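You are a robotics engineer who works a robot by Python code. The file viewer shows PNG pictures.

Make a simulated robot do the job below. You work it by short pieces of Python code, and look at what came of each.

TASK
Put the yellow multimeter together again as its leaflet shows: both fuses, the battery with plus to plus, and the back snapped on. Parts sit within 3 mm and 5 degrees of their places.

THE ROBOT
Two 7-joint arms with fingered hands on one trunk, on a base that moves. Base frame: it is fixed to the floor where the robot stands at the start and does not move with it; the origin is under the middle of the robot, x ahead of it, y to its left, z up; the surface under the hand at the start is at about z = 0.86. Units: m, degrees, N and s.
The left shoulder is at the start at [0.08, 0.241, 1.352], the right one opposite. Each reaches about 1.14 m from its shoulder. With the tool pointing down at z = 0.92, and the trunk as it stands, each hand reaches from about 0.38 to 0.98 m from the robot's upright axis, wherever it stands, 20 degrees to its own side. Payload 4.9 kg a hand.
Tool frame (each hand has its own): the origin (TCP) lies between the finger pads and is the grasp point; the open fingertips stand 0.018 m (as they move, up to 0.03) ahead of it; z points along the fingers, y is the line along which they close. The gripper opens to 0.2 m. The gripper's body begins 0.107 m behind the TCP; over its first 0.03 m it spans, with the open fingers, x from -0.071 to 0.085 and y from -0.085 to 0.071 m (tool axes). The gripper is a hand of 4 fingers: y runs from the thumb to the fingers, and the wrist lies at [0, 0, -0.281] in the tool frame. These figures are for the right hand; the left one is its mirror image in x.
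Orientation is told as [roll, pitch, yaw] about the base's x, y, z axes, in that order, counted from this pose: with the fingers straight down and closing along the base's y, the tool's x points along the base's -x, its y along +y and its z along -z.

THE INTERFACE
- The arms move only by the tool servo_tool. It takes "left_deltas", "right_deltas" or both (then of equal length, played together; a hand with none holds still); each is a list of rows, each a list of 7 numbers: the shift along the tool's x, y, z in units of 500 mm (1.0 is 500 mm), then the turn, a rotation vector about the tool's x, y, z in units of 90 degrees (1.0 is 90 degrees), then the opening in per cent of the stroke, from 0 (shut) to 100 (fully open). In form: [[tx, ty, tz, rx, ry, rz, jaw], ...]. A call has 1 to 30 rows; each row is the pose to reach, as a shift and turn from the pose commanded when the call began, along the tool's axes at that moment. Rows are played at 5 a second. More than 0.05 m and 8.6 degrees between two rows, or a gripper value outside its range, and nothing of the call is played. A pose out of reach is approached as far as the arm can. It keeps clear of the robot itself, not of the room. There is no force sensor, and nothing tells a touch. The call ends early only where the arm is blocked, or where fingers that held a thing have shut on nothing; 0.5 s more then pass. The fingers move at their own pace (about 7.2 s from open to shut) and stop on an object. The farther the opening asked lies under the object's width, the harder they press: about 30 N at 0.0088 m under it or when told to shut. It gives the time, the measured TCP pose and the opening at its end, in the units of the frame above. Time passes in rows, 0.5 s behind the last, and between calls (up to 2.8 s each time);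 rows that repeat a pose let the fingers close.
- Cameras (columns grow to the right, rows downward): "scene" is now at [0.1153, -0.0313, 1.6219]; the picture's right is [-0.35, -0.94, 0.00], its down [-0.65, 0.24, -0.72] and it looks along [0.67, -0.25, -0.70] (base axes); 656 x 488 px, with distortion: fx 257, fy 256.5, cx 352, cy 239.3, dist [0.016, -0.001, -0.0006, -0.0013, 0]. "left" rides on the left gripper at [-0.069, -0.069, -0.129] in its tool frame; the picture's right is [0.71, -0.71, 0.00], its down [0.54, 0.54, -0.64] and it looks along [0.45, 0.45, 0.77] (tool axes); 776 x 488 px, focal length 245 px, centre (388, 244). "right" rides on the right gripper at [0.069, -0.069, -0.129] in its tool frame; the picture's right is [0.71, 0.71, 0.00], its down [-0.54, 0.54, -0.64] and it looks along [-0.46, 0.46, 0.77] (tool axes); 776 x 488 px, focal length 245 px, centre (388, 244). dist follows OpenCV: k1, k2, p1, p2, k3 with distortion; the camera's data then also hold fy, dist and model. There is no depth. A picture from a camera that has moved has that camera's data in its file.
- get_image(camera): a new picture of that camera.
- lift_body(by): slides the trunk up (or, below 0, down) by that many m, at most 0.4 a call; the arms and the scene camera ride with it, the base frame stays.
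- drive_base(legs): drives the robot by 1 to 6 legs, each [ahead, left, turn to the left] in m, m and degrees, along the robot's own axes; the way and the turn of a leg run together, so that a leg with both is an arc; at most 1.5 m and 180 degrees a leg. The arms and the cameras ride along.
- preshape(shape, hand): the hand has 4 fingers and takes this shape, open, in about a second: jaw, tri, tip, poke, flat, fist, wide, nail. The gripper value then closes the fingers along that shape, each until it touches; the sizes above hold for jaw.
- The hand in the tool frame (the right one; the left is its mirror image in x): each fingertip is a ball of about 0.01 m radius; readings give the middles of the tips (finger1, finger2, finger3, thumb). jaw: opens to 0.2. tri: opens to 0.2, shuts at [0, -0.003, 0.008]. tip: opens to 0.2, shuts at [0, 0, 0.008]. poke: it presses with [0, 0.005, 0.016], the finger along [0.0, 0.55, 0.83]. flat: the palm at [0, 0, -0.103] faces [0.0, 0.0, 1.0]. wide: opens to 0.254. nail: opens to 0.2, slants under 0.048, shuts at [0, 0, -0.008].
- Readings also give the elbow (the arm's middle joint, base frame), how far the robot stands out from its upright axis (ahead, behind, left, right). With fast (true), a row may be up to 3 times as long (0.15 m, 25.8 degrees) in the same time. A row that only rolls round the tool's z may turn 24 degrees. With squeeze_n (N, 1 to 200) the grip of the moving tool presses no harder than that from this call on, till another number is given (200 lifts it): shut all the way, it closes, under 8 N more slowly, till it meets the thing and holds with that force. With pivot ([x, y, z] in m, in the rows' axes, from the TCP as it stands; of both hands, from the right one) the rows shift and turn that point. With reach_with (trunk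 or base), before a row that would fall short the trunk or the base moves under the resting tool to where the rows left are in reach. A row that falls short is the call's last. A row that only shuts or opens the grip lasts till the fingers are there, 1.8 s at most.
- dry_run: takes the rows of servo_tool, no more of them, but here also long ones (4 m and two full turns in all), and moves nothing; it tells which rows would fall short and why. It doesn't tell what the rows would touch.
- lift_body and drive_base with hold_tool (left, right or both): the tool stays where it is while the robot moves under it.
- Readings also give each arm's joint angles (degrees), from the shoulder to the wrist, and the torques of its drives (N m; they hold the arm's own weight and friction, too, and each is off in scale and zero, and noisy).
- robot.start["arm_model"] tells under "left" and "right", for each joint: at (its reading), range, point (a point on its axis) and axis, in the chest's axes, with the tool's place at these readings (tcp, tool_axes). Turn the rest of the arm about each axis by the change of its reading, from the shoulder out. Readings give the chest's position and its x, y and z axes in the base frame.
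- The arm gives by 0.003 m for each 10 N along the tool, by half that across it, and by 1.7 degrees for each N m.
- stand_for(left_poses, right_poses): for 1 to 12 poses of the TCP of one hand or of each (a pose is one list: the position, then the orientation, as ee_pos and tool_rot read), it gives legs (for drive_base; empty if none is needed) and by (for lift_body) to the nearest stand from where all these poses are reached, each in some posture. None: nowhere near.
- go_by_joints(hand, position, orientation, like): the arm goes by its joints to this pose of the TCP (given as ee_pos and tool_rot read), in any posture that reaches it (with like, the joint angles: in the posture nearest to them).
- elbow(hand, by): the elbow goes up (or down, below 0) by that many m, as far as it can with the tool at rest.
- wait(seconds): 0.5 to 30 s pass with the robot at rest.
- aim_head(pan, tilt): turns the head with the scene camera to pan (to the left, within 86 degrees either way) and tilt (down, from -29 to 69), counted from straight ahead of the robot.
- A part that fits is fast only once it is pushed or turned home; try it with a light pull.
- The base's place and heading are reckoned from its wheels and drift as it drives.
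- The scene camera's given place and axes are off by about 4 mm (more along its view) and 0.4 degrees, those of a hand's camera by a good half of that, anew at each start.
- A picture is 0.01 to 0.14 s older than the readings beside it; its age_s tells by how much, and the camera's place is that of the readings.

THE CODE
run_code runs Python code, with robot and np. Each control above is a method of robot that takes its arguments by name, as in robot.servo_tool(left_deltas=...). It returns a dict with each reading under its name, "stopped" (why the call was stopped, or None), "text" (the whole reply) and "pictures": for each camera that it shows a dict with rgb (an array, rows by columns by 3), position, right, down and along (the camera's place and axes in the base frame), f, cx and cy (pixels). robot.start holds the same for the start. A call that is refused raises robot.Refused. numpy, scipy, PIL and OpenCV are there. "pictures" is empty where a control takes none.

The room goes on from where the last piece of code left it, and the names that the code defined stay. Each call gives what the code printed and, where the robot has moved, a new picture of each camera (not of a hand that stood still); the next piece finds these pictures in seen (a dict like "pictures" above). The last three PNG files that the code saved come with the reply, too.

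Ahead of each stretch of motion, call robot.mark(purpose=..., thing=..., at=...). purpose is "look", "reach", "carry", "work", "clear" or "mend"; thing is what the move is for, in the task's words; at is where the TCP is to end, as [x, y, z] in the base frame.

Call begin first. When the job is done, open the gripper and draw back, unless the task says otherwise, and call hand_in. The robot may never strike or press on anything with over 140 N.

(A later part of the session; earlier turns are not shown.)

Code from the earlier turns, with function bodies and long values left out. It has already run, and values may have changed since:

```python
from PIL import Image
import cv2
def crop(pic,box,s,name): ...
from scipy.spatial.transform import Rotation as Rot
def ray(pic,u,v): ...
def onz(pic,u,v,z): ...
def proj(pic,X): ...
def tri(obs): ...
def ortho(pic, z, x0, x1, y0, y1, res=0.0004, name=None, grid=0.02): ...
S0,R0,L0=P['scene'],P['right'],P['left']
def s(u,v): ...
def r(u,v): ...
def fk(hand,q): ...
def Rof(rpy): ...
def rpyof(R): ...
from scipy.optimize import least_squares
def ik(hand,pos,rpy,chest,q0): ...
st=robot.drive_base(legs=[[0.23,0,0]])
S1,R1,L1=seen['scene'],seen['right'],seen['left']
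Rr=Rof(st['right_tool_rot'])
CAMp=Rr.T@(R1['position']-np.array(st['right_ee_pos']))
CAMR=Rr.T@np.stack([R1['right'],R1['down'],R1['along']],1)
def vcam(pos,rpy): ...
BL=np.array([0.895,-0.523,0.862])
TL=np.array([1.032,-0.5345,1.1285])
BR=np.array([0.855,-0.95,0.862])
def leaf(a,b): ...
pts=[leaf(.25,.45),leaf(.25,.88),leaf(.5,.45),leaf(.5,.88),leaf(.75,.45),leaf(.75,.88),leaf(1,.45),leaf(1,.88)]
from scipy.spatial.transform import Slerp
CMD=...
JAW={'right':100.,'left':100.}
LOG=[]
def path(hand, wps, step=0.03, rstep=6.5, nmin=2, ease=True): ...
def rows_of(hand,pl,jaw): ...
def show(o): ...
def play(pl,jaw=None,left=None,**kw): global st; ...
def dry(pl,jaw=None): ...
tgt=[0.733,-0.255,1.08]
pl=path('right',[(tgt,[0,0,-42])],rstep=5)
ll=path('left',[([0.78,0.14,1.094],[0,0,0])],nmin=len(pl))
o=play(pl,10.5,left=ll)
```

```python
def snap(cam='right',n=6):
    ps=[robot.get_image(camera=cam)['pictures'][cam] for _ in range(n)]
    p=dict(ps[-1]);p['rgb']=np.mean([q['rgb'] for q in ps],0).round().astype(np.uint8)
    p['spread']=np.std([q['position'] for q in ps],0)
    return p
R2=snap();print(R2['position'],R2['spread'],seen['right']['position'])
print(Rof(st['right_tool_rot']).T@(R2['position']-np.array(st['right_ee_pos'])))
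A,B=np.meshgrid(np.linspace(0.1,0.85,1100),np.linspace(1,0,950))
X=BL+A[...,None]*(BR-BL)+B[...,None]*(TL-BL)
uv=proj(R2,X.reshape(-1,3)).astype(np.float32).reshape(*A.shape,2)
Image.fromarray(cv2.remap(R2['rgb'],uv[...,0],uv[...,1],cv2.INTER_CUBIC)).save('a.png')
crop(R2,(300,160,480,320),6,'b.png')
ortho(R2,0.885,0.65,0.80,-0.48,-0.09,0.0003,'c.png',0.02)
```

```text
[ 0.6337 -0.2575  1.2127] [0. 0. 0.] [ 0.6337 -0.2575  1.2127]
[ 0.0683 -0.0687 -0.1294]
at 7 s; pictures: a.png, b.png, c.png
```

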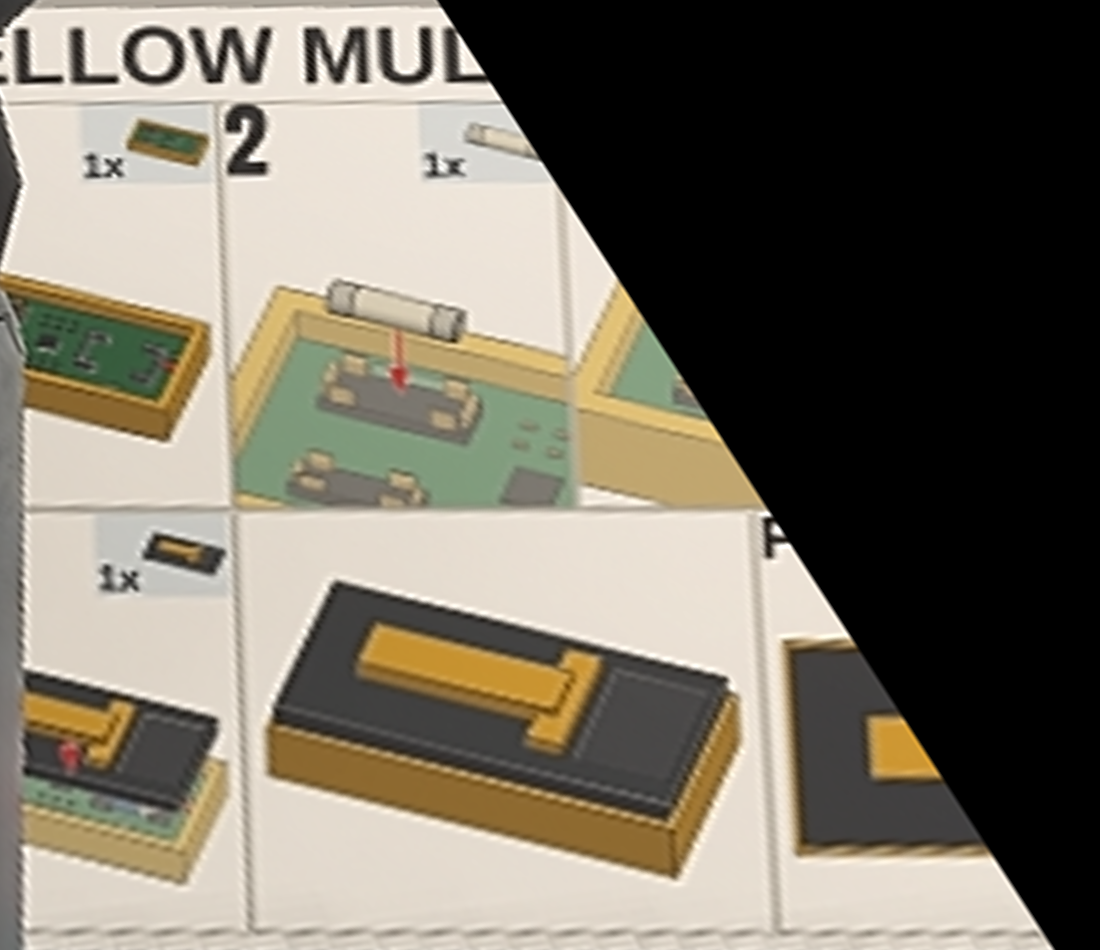

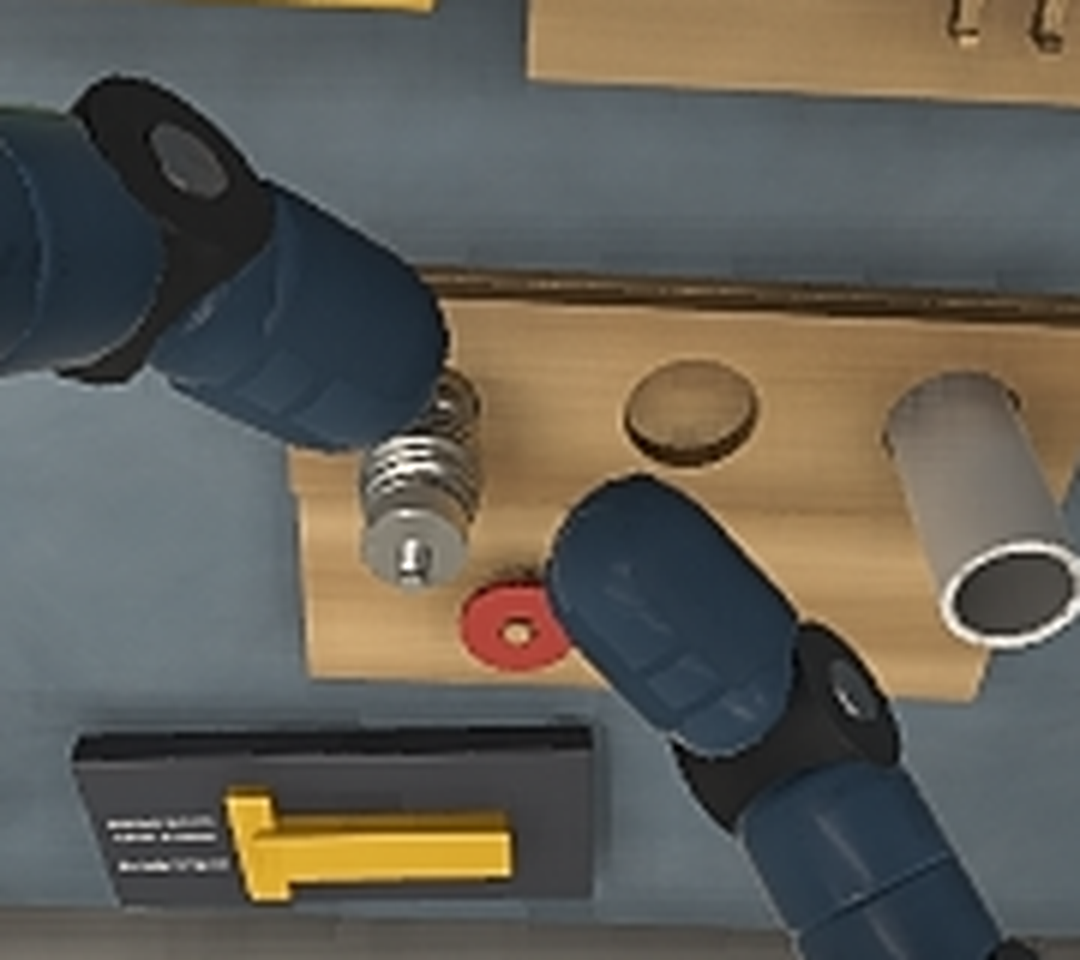

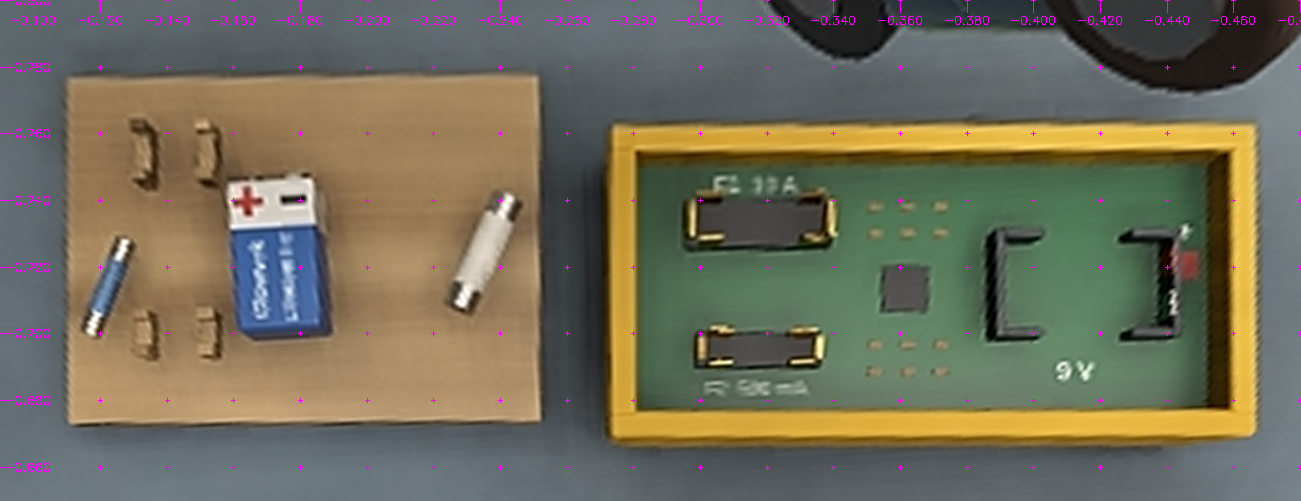

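```python
def gcrop(pic,box,sc,name,marks=None,circ=None,tick=10):
    x0,y0,x1,y1=box
    M=np.array([[1/sc,0,x0],[0,1/sc,y0]],float)  # out px -> src px (pixel centres)
    im=cv2.warpAffine(pic['rgb'],M,(int((x1-x0)*sc),int((y1-y0)*sc)),flags=cv2.INTER_CUBIC|cv2.WARP_INVERSE_MAP)
    if marks is not None:
        for u,v in marks: cv2.drawMarker(im,(int(round((u-x0)*sc)),int(round((v-y0)*sc))),(255,0,255),cv2.MARKER_CROSS,9,1)
    if circ is not None:
        for c in circ: cv2.polylines(im,[((c-[x0,y0])*sc).round().astype(np.int32)],True,(0,255,255),1)
    Image.fromarray(im).save(name)
def ball(pic,C,r):
    d=C-pic['position'];D=np.linalg.norm(d);d/=D;a=np.cross(d,[0.3,0.2,1]);a/=np.linalg.norm(a);b=np.cross(d,a)
    t=np.linspace(0,2*np.pi,40)[:,None];return proj(pic,C+r*(np.cos(t)*a+np.sin(t)*b))
def toolcam(pic):
    q=dict(pic);q.update(position=np.array([0.069,-0.069,-0.129]),right=np.array([1,1,0])/2**.5,down=np.array([-0.5417,0.5417,-0.6428]),along=np.array([-0.4545,0.4545,0.766]));return q
T=toolcam(R2)
gcrop(R2,(300,160,480,320),6,'a.png',circ=[ball(T,np.array(c),0.01) for c in st['right_fingertips']])
gcrop(R2,(190,55,390,175),6,'b.png')
gcrop(R2,(340,75,530,290),5,'c.png')
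```

```text
at 7 s; pictures: a.png, b.png, c.png
```

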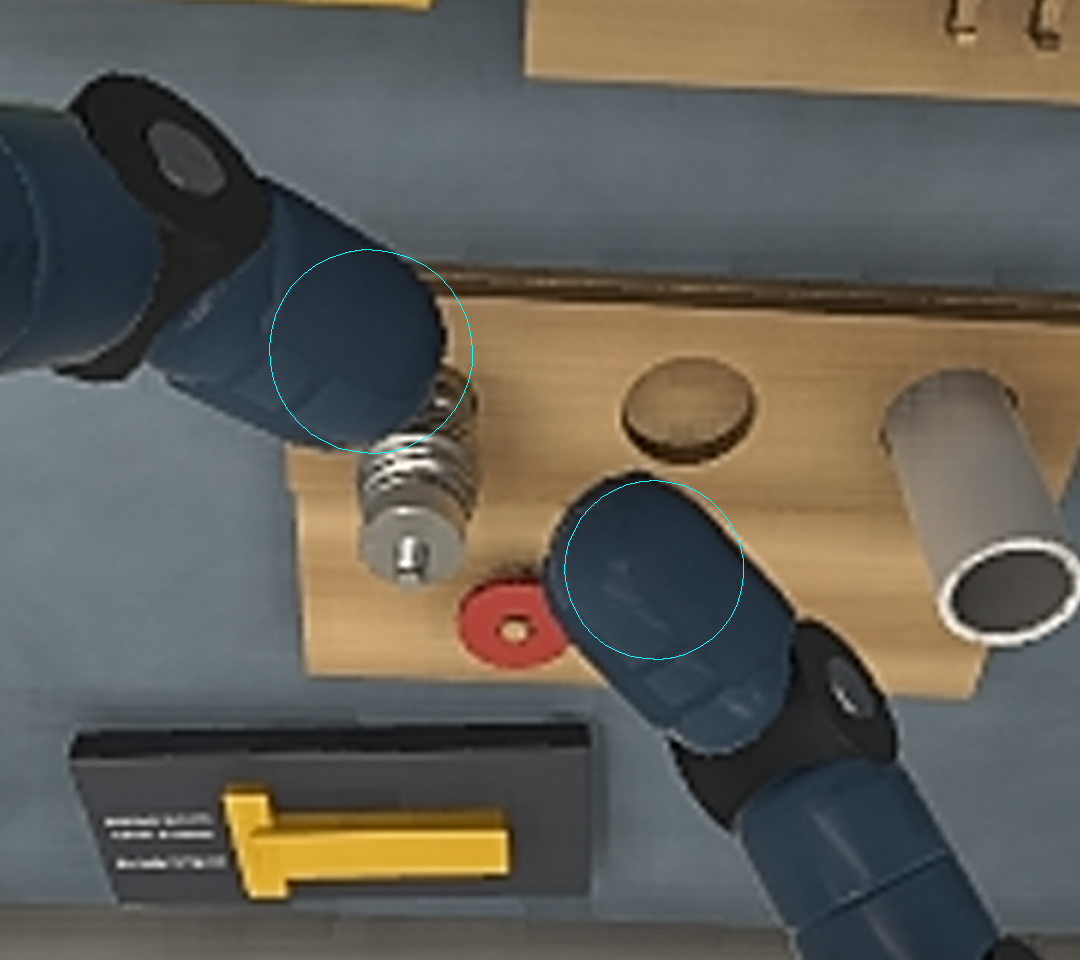

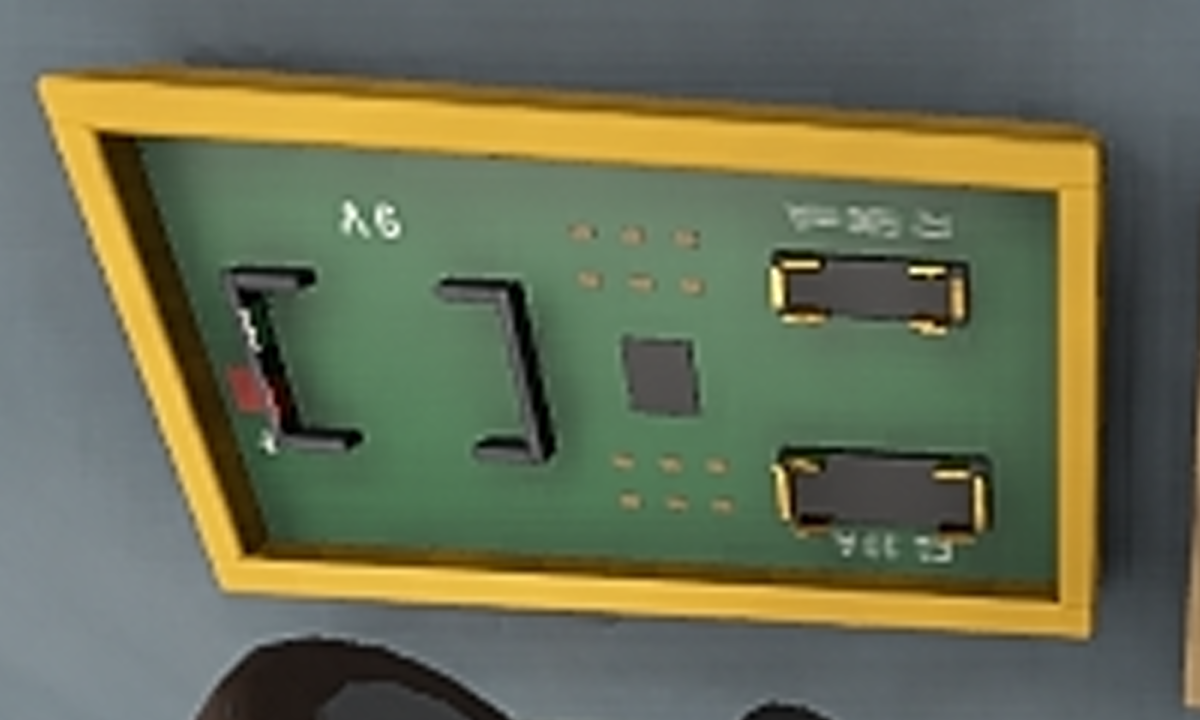

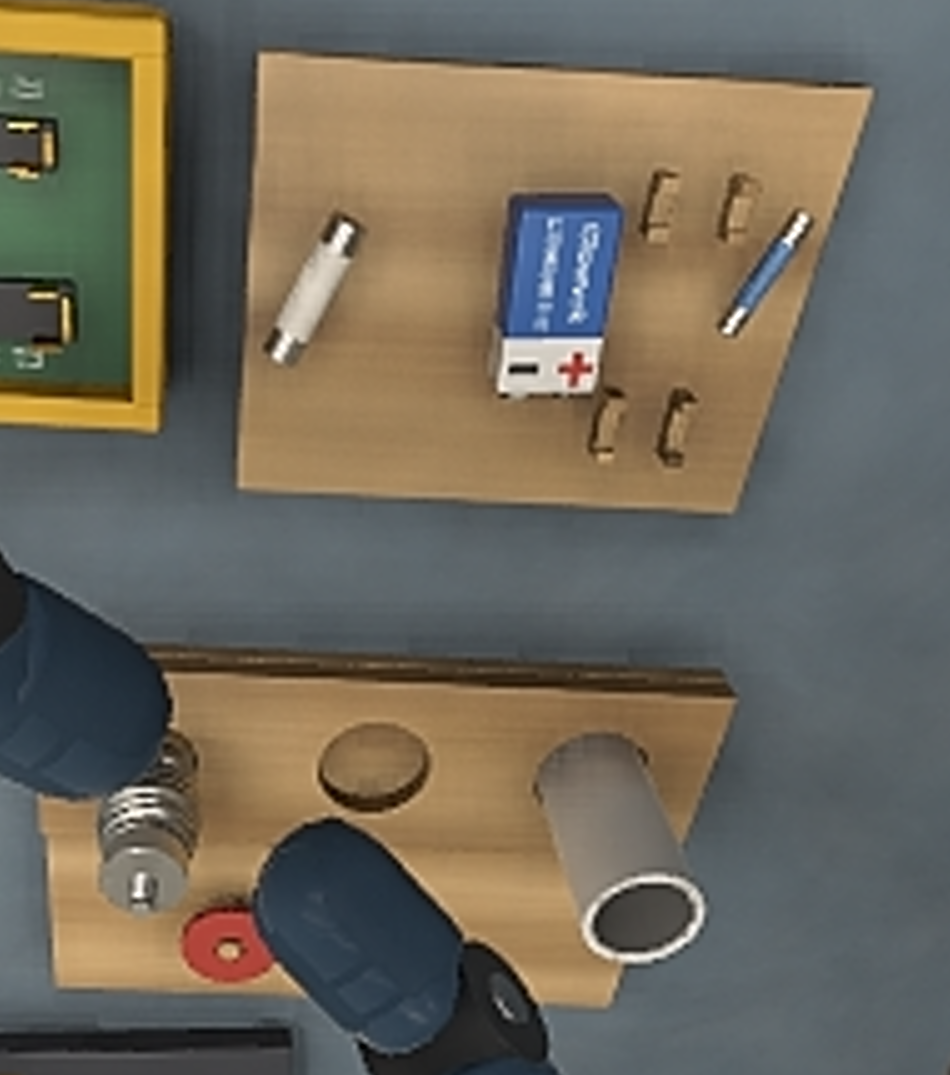

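```python
gcrop(R1,(350,0,520,200),5,'a.png')
gcrop(R1,(330,145,545,310),6,'b.png')
gcrop(R0,(260,150,450,345),5,'c.png')
```

```text
at 7 s; pictures: a.png, b.png, c.png
```

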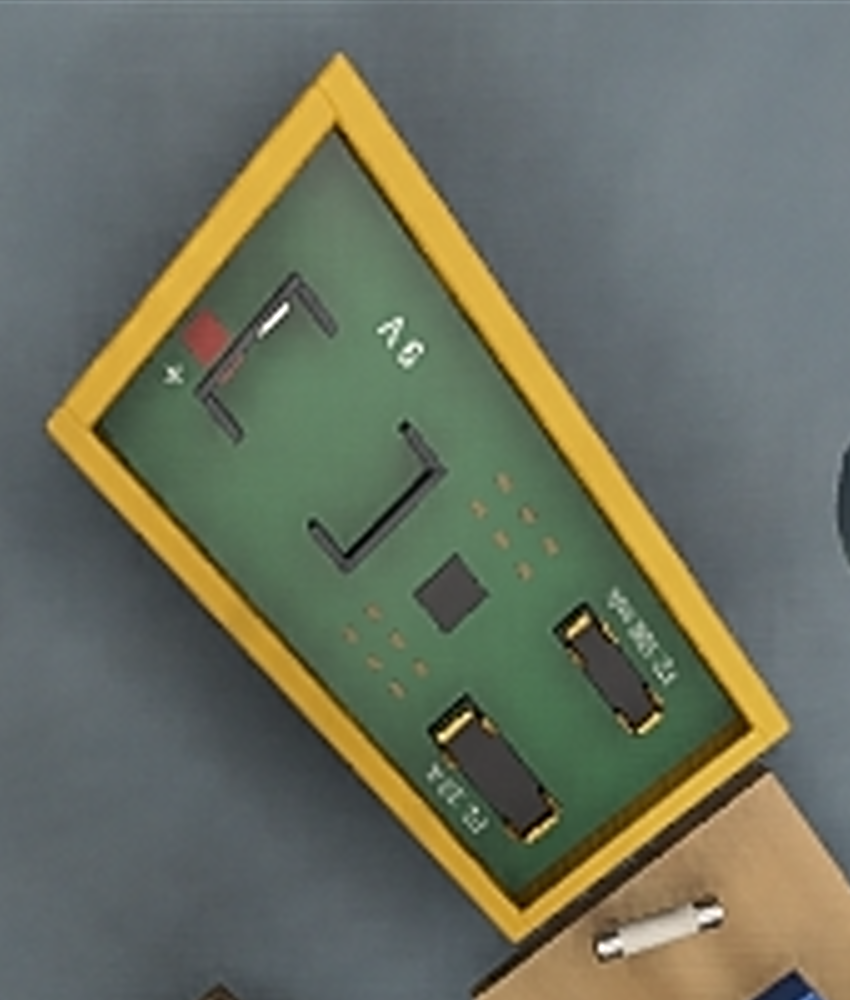

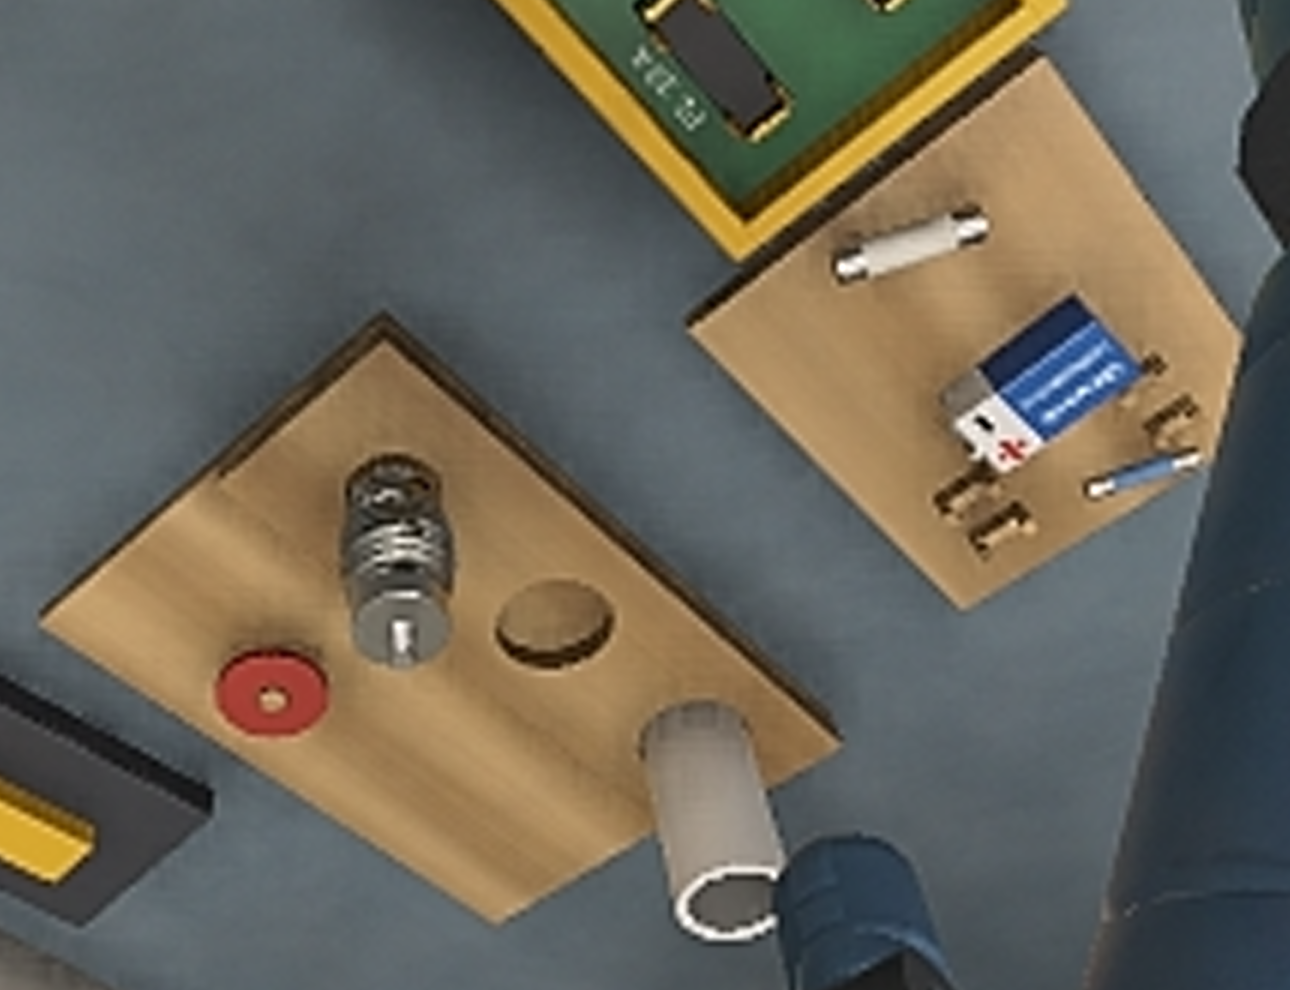

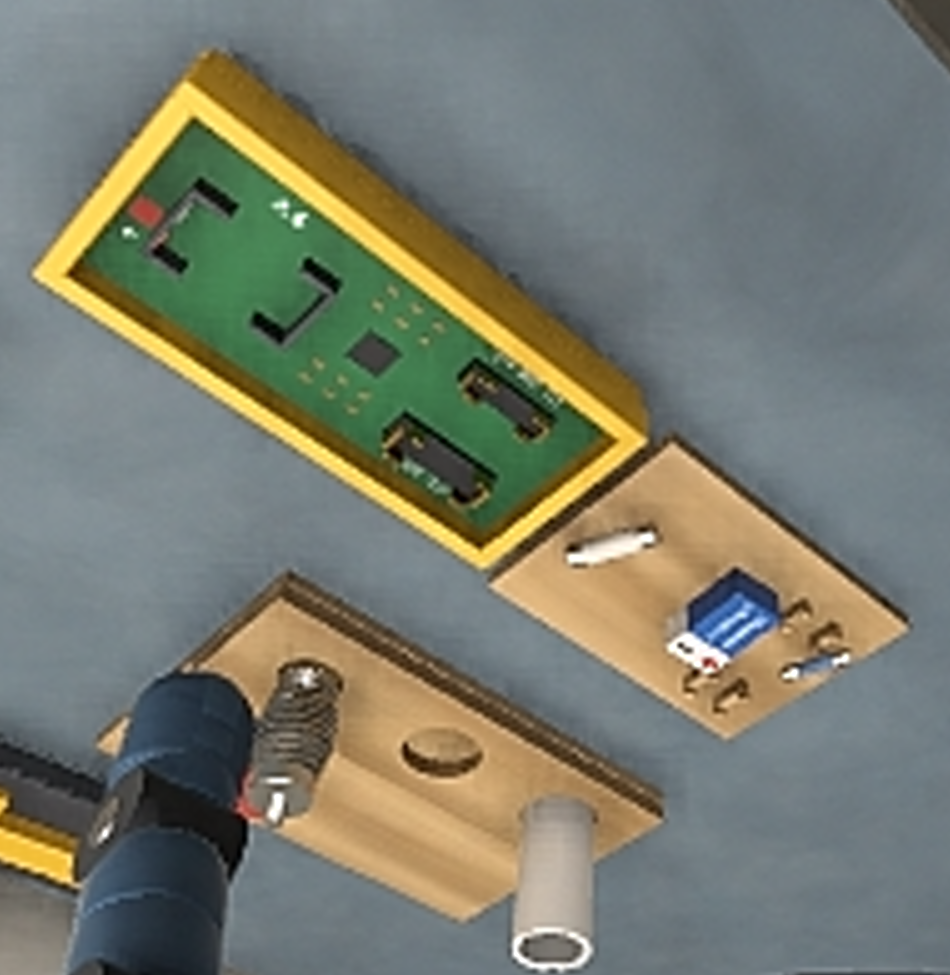

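```python
VIEWS={'R0':R0,'R1':R1,'R2':R2};OBS=[]
def add(view,org,sc,d,sig=0.35):
    for k,(u,v) in d.items(): OBS.append((view,k,org[0]+u/sc,org[1]+v/sc,sig))
add('R2',(190,55),6,dict(mNR=(36,77),mNL=(1100,143),mFL=(1091,638),mFR=(221,589),iNR=(96,130),iNL=(1058,191),iFL=(1058,601),iFR=(243,553),chip=(661,377),plus=(269,442),
  r1=(581,233),r2=(685,239),r3=(629,501),r4=(722,505)))
add('R2',(340,75),5,dict(bNR=(259,53),bNL=(874,89),bFL=(735,514),bFR=(237,489),f1c=(313,289),f2c=(766,274),batp=(575,369),batm=(523,369),rackNL=(738,698),hole=(374,767),tube=(643,918),rotor=(142,900),red=(228,950)))
add('R1',(350,0),5,dict(mNR=(339,50),mNL=(792,728),mFL=(515,944),mFR=(45,425),iNR=(336,125),iNL=(751,727),iFL=(520,911),iFR=(94,428),chip=(451,593),plus=(173,375),
  r1=(504,483),r2=(550,547),r3=(350,634),r4=(397,690)))
add('R1',(330,145),6,dict(bNR=(1044,57),bFL=(963,611),bFR=(689,329),f1c=(910,246),f2c=(1143,474),batp=(1012,449),batm=(984,424),rackNL=(844,744),rackNR=(384,337),hole=(555,623),tube=(737,903),rotor=(402,655),red=(272,699)))
add('R0',(260,150),5,dict(mNR=(188,79),mNL=(649,440),mFL=(484,571),mFR=(31,274),iNR=(194,119),iNL=(616,438),iFL=(482,548),iFR=(67,274),chip=(374,353),plus=(128,232),
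  r1=(392,291),r2=(439,328),r3=(307,377),r4=(352,409),bNR=(672,442),bNL=(909,627),bFL=(727,740),bFR=(489,587),f1c=(612,546),f2c=(816,665),batp=(709,664),batm=(686,649),rackNL=(664,815),rackNR=(285,596),hole=(442,752),tube=(552,947)))
TIPS=[(st['right_fingertips'][3],300+348/6,160+348/6),(st['right_fingertips'][1],300+634/6,160+563/6)]
SYM=[(0.09,-6.5),(0.065,-7),(0.22,-2.5)]
def adj(pic,m,e=None):
    A=np.stack([pic['right'],pic['down'],pic['along']],1);U,_,Vt=np.linalg.svd(A);A=U@Vt
    p=np.array(pic['position'])+A@m[:3];A=A@Rot.from_rotvec(m[3:]).as_matrix()
    if e is not None: p=p+e[:3];A=Rot.from_rotvec(e[3:]).as_matrix()@A
    q=dict(pic);q.update(position=p,right=A[:,0],down=A[:,1],along=A[:,2]);return q
LEVEL=[['mNR','mNL','mFL','mFR','iNR','iNL','iFL','iFR'],['bNR','bNL','bFL','bFR'],['r1','r2','r3','r4']]
def bundle(verbose=True):
    global MNT,PT,CV,ERR
    names=sorted({o[1] for o in OBS if sum(p[1]==o[1] for p in OBS)>1});vs=list(VIEWS)
    X0=np.array([tri([(VIEWS[o[0]],o[2],o[3]) for o in OBS if o[1]==n])[0] for n in names])
    ob={v:[o for o in OBS if o[0]==v and o[1] in names] for v in vs}
    def f(x):
        m=x[:6];E=x[6:6+6*len(vs)].reshape(-1,6);X=x[6+6*len(vs):].reshape(-1,3)
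        res=[m/np.array([.002,.002,.003,.004,.004,.004])]
        for v,e in zip(vs,E):
            res.append(e/(np.array([.003,.003,.0007,.002,.002,.005]) if v=='R0' else np.array([.0005]*3+[.0015]*3)))
            if ob[v]:
                c=adj(VIEWS[v],m,e);uv=proj(c,X[[names.index(o[1]) for o in ob[v]]])
                res.append(((uv-np.array([o[2:4] for o in ob[v]]))/np.array([o[4] for o in ob[v]])[:,None]).ravel())
        c=adj(T,m)
        for C,u,v in TIPS: res.append((proj(c,C)[0]-[u,v])/1.2)
        for d,du in SYM: res.append([(proj(c,T['position']+d*T['along'])[0,0]-388-du)/(245*0.0005/d)])
        for g in LEVEL:
            z=X[[names.index(n) for n in g if n in names],2];res.append((z-z.mean())/0.0002)
        return np.concatenate(res)
    so=least_squares(f,np.r_[np.zeros(6+6*len(vs)),X0.ravel()],x_scale=0.001,loss='soft_l1',f_scale=2)
    x=so.x;sd=np.sqrt(np.diag(np.linalg.inv(so.jac.T@so.jac)))
    MNT=x[:6];E=x[6:6+6*len(vs)].reshape(-1,6);PT=dict(zip(names,x[6+6*len(vs):].reshape(-1,3)));ERR=dict(zip(vs,E))
    CV={v:adj(VIEWS[v],MNT,e) for v,e in zip(vs,E)}
    print('rms',np.sqrt(np.mean(so.fun**2)).round(2),'max',np.abs(so.fun).max().round(1),'mount',MNT,'+-',sd[:6])
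    for v,e in zip(vs,E): print(v,e)
    if verbose:
        for n,s_ in zip(names,sd[6+6*len(vs):].reshape(-1,3)):
            if verbose is True or n in verbose: print(n,PT[n],s_)
bundle()
```

```text
rms 0.45 max 1.6 mount [ 0.0018  0.0002  0.0002 -0.0018  0.0027  0.0011] +- [0.0004 0.0006 0.0023 0.0025 0.0022 0.003 ]
R0 [-0.0006  0.0001  0.0003  0.0012  0.0006 -0.0005]
R1 [-0.0001 -0.     -0.0002 -0.0004  0.0002  0.0003]
R2 [ 0.0001  0.     -0.     -0.0001 -0.0004 -0.    ]
bFL [ 0.7835 -0.1008  0.8729] [0.0014 0.0017 0.0021]
bFR [ 0.7841 -0.2481  0.8729] [0.0012 0.0009 0.0021]
bNL [ 0.6755 -0.1019  0.8728] [0.0016 0.0017 0.0021]
bNR [ 0.6766 -0.2488  0.8729] [0.0014 0.0009 0.0021]
batm [ 0.7398 -0.1762  0.8904] [0.0013 0.0012 0.0022]
batp [ 0.7388 -0.163   0.8909] [0.0014 0.0013 0.0022]
chip [ 0.714  -0.358   0.8864] [0.0013 0.0009 0.0019]
f1c [ 0.7264 -0.2317  0.8795] [0.0013 0.001  0.0021]
f2c [ 0.7168 -0.1155  0.8769] [0.0015 0.0017 0.0024]
hole [ 0.8759 -0.1971  0.8813] [0.0016 0.0013 0.0024]
iFL [ 0.7513 -0.2771  0.8964] [0.0012 0.0008 0.0018]
iFR [ 0.751  -0.4483  0.8965] [0.0013 0.0012 0.0018]
iNL [ 0.6764 -0.2774  0.8964] [0.0014 0.0009 0.0018]
iNR [ 0.6769 -0.4483  0.8965] [0.0015 0.0012 0.0018]
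mFL [ 0.759  -0.2695  0.8965] [0.0012 0.0008 0.0018]
mFR [ 0.7589 -0.4563  0.8964] [0.0013 0.0012 0.0018]
mNL [ 0.6686 -0.2695  0.8964] [0.0014 0.0009 0.0018]
mNR [ 0.6693 -0.456   0.8963] [0.0015 0.0013 0.0018]
plus [ 0.7314 -0.4416  0.8862] [0.0013 0.0011 0.002 ]
r1 [ 0.6895 -0.3688  0.8867] [0.0014 0.0009 0.0018]
r2 [ 0.6895 -0.349   0.8868] [0.0014 0.0009 0.0018]
r3 [ 0.7386 -0.3688  0.8867] [0.0012 0.0009 0.0018]
r4 [ 0.7386 -0.3491  0.8867] [0.0012 0.0008 0.0018]
rackNL [ 0.8423 -0.0831  0.8795] [0.0018 0.0021 0.0027]
rackNR [ 0.8436 -0.3084  0.878 ] [0.0017 0.0013 0.0029]
red [ 0.9597 -0.2418  0.8865] [0.002  0.0012 0.0026]
rotor [ 0.8769 -0.2704  0.9509] [0.0014 0.0009 0.002 ]
tube [ 0.876  -0.123   0.9503] [0.0017 0.0016 0.0021]
at 7 s; pictures: none, as the robot has not moved
```

```python
TC=adj(T,MNT)
def onx(pic,u,v,x):
    o,d=ray(pic,u,v);return o+d*(x-o[0])/d[0]
for x in (0.009,0.011,0.013):
    print(x,'thumb DIP',onx(TC,331,186.3,x),'f2 DIP',onx(TC,474,332,x),'f2 DIP?',onx(TC,440.5,275,x),'thumb PIP',onx(TC,258,183,x))
c=CV['R2']
for nm,a,b,z in [('f1',(347,216),(279,362),0.878),('f2',(804,213),(728,334),0.876)]:
    A=onz(c,340+a[0]/5,75+a[1]/5,z);B=onz(c,340+b[0]/5,75+b[1]/5,z);d=B-A
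    print(nm,(A+B)/2,np.linalg.norm(d),np.degrees(np.arctan2(d[1],d[0])))
c=CV['R1']
for nm,a,b,z in [('f1',(986,222),(834,270),0.878),('f2',(1201,457),(1086,491),0.876)]:
    A=onz(c,330+a[0]/6,145+a[1]/6,z);B=onz(c,330+b[0]/6,145+b[1]/6,z);d=B-A
    print(nm,(A+B)/2,np.linalg.norm(d),np.degrees(np.arctan2(d[1],d[0])))
gcrop(L1,(150,50,290,200),5,'a.png')
S2=snap('scene');gcrop(S2,(340,200,440,320),8,'b.png')
```

```text
0.009 thumb DIP [ 0.009  -0.0469 -0.0149] f2 DIP [ 0.009   0.0699 -0.0476] f2 DIP? [ 0.009   0.0441 -0.0165] thumb PIP [ 0.009  -0.072  -0.0475]
0.011 thumb DIP [ 0.011  -0.0475 -0.0186] f2 DIP [ 0.011   0.0654 -0.0503] f2 DIP? [ 0.011   0.0404 -0.0201] thumb PIP [ 0.011  -0.0719 -0.0501]
0.013 thumb DIP [ 0.013  -0.0482 -0.0223] f2 DIP [ 0.013   0.0609 -0.053 ] f2 DIP? [ 0.013   0.0368 -0.0238] thumb PIP [ 0.013  -0.0717 -0.0528]
f1 [ 0.7273 -0.2318  0.878 ] 0.0392279156618585 -21.19537089041457
f2 [ 0.7173 -0.1153  0.876 ] 0.031492970782247776 -18.219226054342204
f1 [ 0.7268 -0.2306  0.878 ] 0.03927011534460447 -24.53426373386305
f2 [ 0.7169 -0.1144  0.876 ] 0.03251450824224679 -22.795527600556532
at 7 s; pictures: a.png, b.png
```

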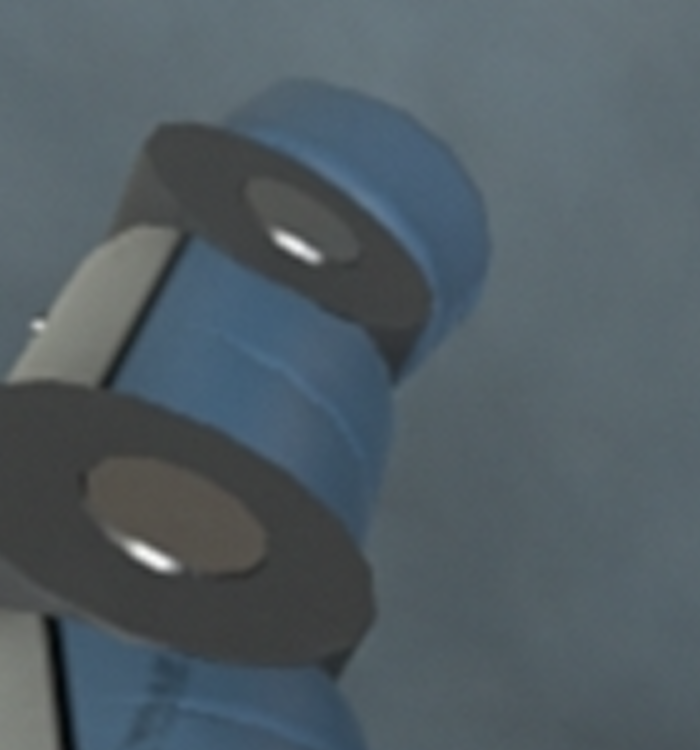

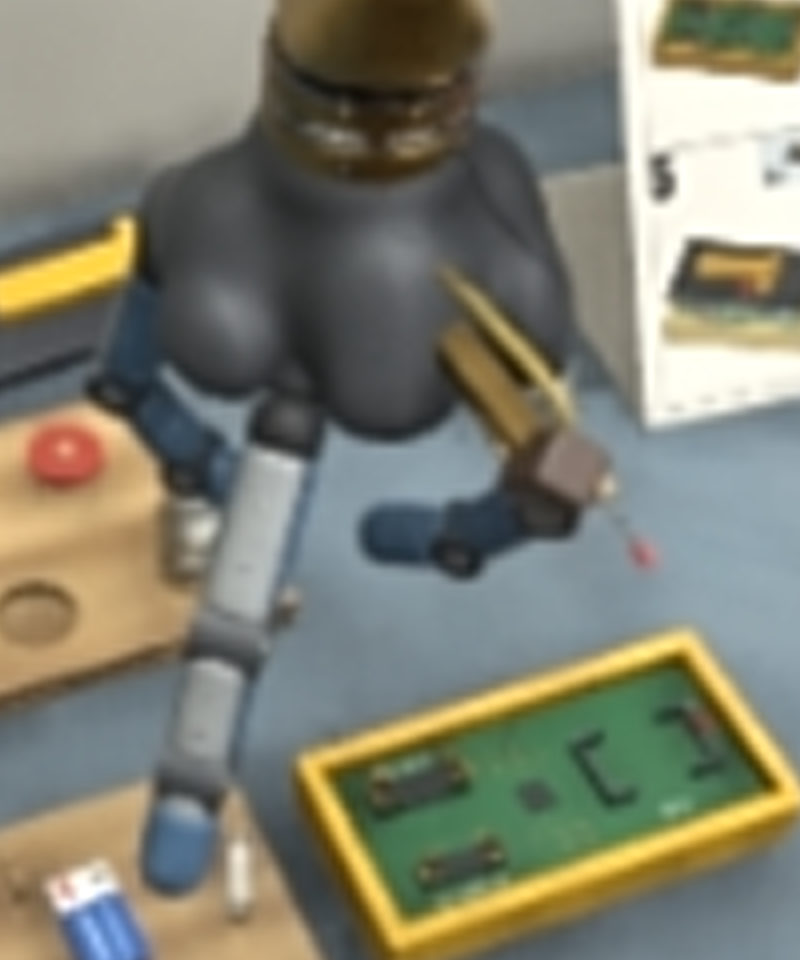

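```python
TA=np.stack([T['right'],T['down'],T['along']],1)
def tool_from_cam(pic):
    A=np.stack([pic['right'],pic['down'],pic['along']],1);R=A@TA.T;U,_,Vt=np.linalg.svd(R);R=U@Vt
    return pic['position']-R@T['position'],R
pc,Rc=tool_from_cam(R2);print(pc,rpyof(Rc))
CMD['right']=[(pc+np.array(st['right_ee_pos']))/2,Rof([0,0,-41.9])]
tgt=[0.7268,-0.2315,0.928]
robot.mark(purpose='reach',thing='white 10 A fuse',at=[0.7268,-0.2315,0.891])
o=robot.preshape(shape='tip',hand='right');print(o['right_fingertips'])
pl=path('right',[(tgt,[0,0,-27])],nmin=14)
o=play(pl,10.5)
R3=snap();pc,Rc=tool_from_cam(R3);print(pc,rpyof(Rc))
gcrop(R3,(300,130,480,290),6,'a.png',circ=[ball(TC,np.array(c),0.01) for c in st['right_fingertips']])
```

```text
[ 0.731  -0.2524  1.0836] [ -0.1475  -0.0707 -41.8175]
[[0.1461, -0.0001, -0.0123], [-0.0005, 0.1081, 0.007], [-0.1455, -0.0006, -0.0134], [0.0005, -0.108, 0.008]]
t 11.4 stopped None | cmd [ 0.7268 -0.2315  0.928 ] [  0.   0. -27.] | meas [0.7259, -0.2344, 0.9268] [-0.1, -0.3, -27.4] w 0.0232
  tips [[0.1445, -0.0004, -0.0125], [-0.0003, 0.0112, 0.0032], [-0.1435, -0.0004, -0.0122], [-0.0005, -0.0179, 0.0055]]
  q [62.7, 75.8, -104.1, 130.1, 69.7, -88.7, 6.8] tau [-0.16, 23.15, 11.06, 4.87, 0.09, -0.19, -0.07] chest [0.2317, -0.0022, 1.3514]
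[ 0.7265 -0.2342  0.9277] [ -0.0018  -0.1425 -27.1978]
at 11 s; pictures: scene, right, a.png
```

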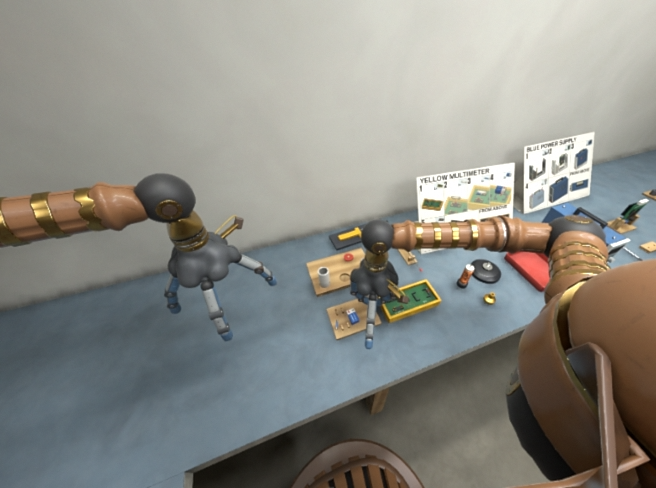

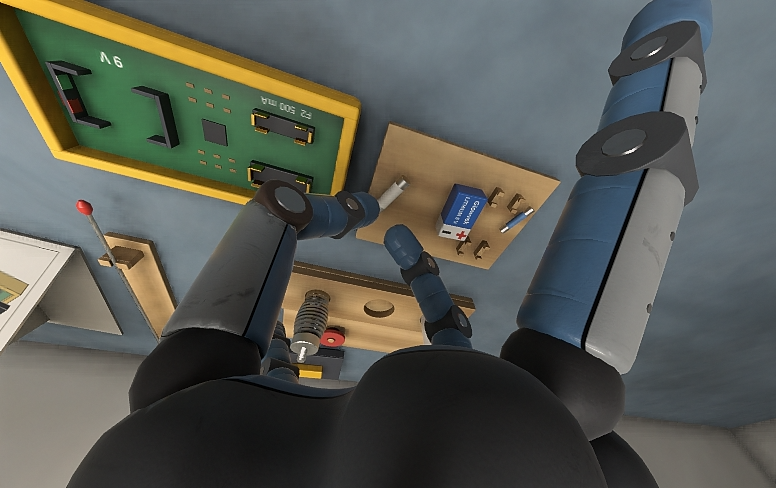

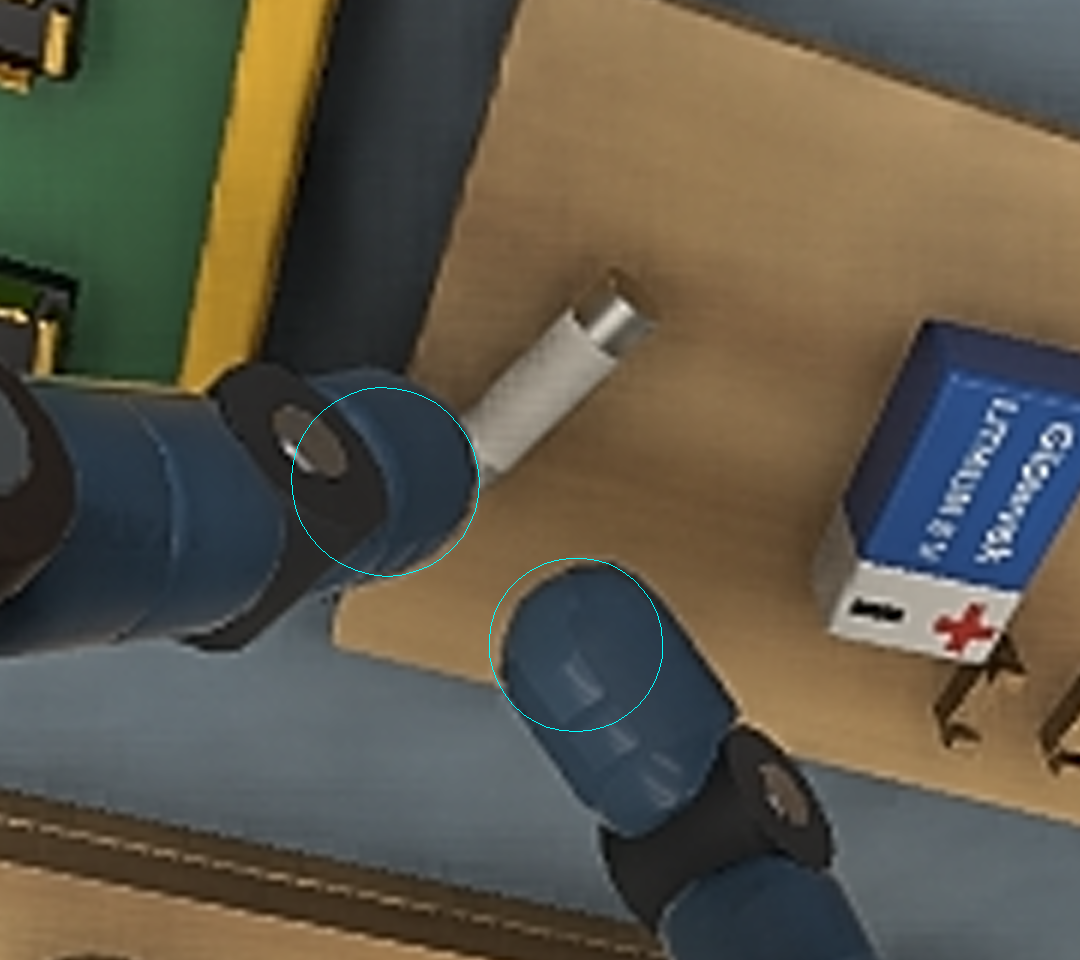

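```python
o=robot.get_image(camera='right');print(o['text'])
S3=snap('scene',10);gcrop(S3,(410,155,520,230),10,'a.png')
gcrop(R3,(0,0,380,215),3.5,'b.png')
gcrop(R3,(340,110,570,290),5,'c.png')
```

```text
taken
at 11 s; pictures: a.png, b.png, c.png
```

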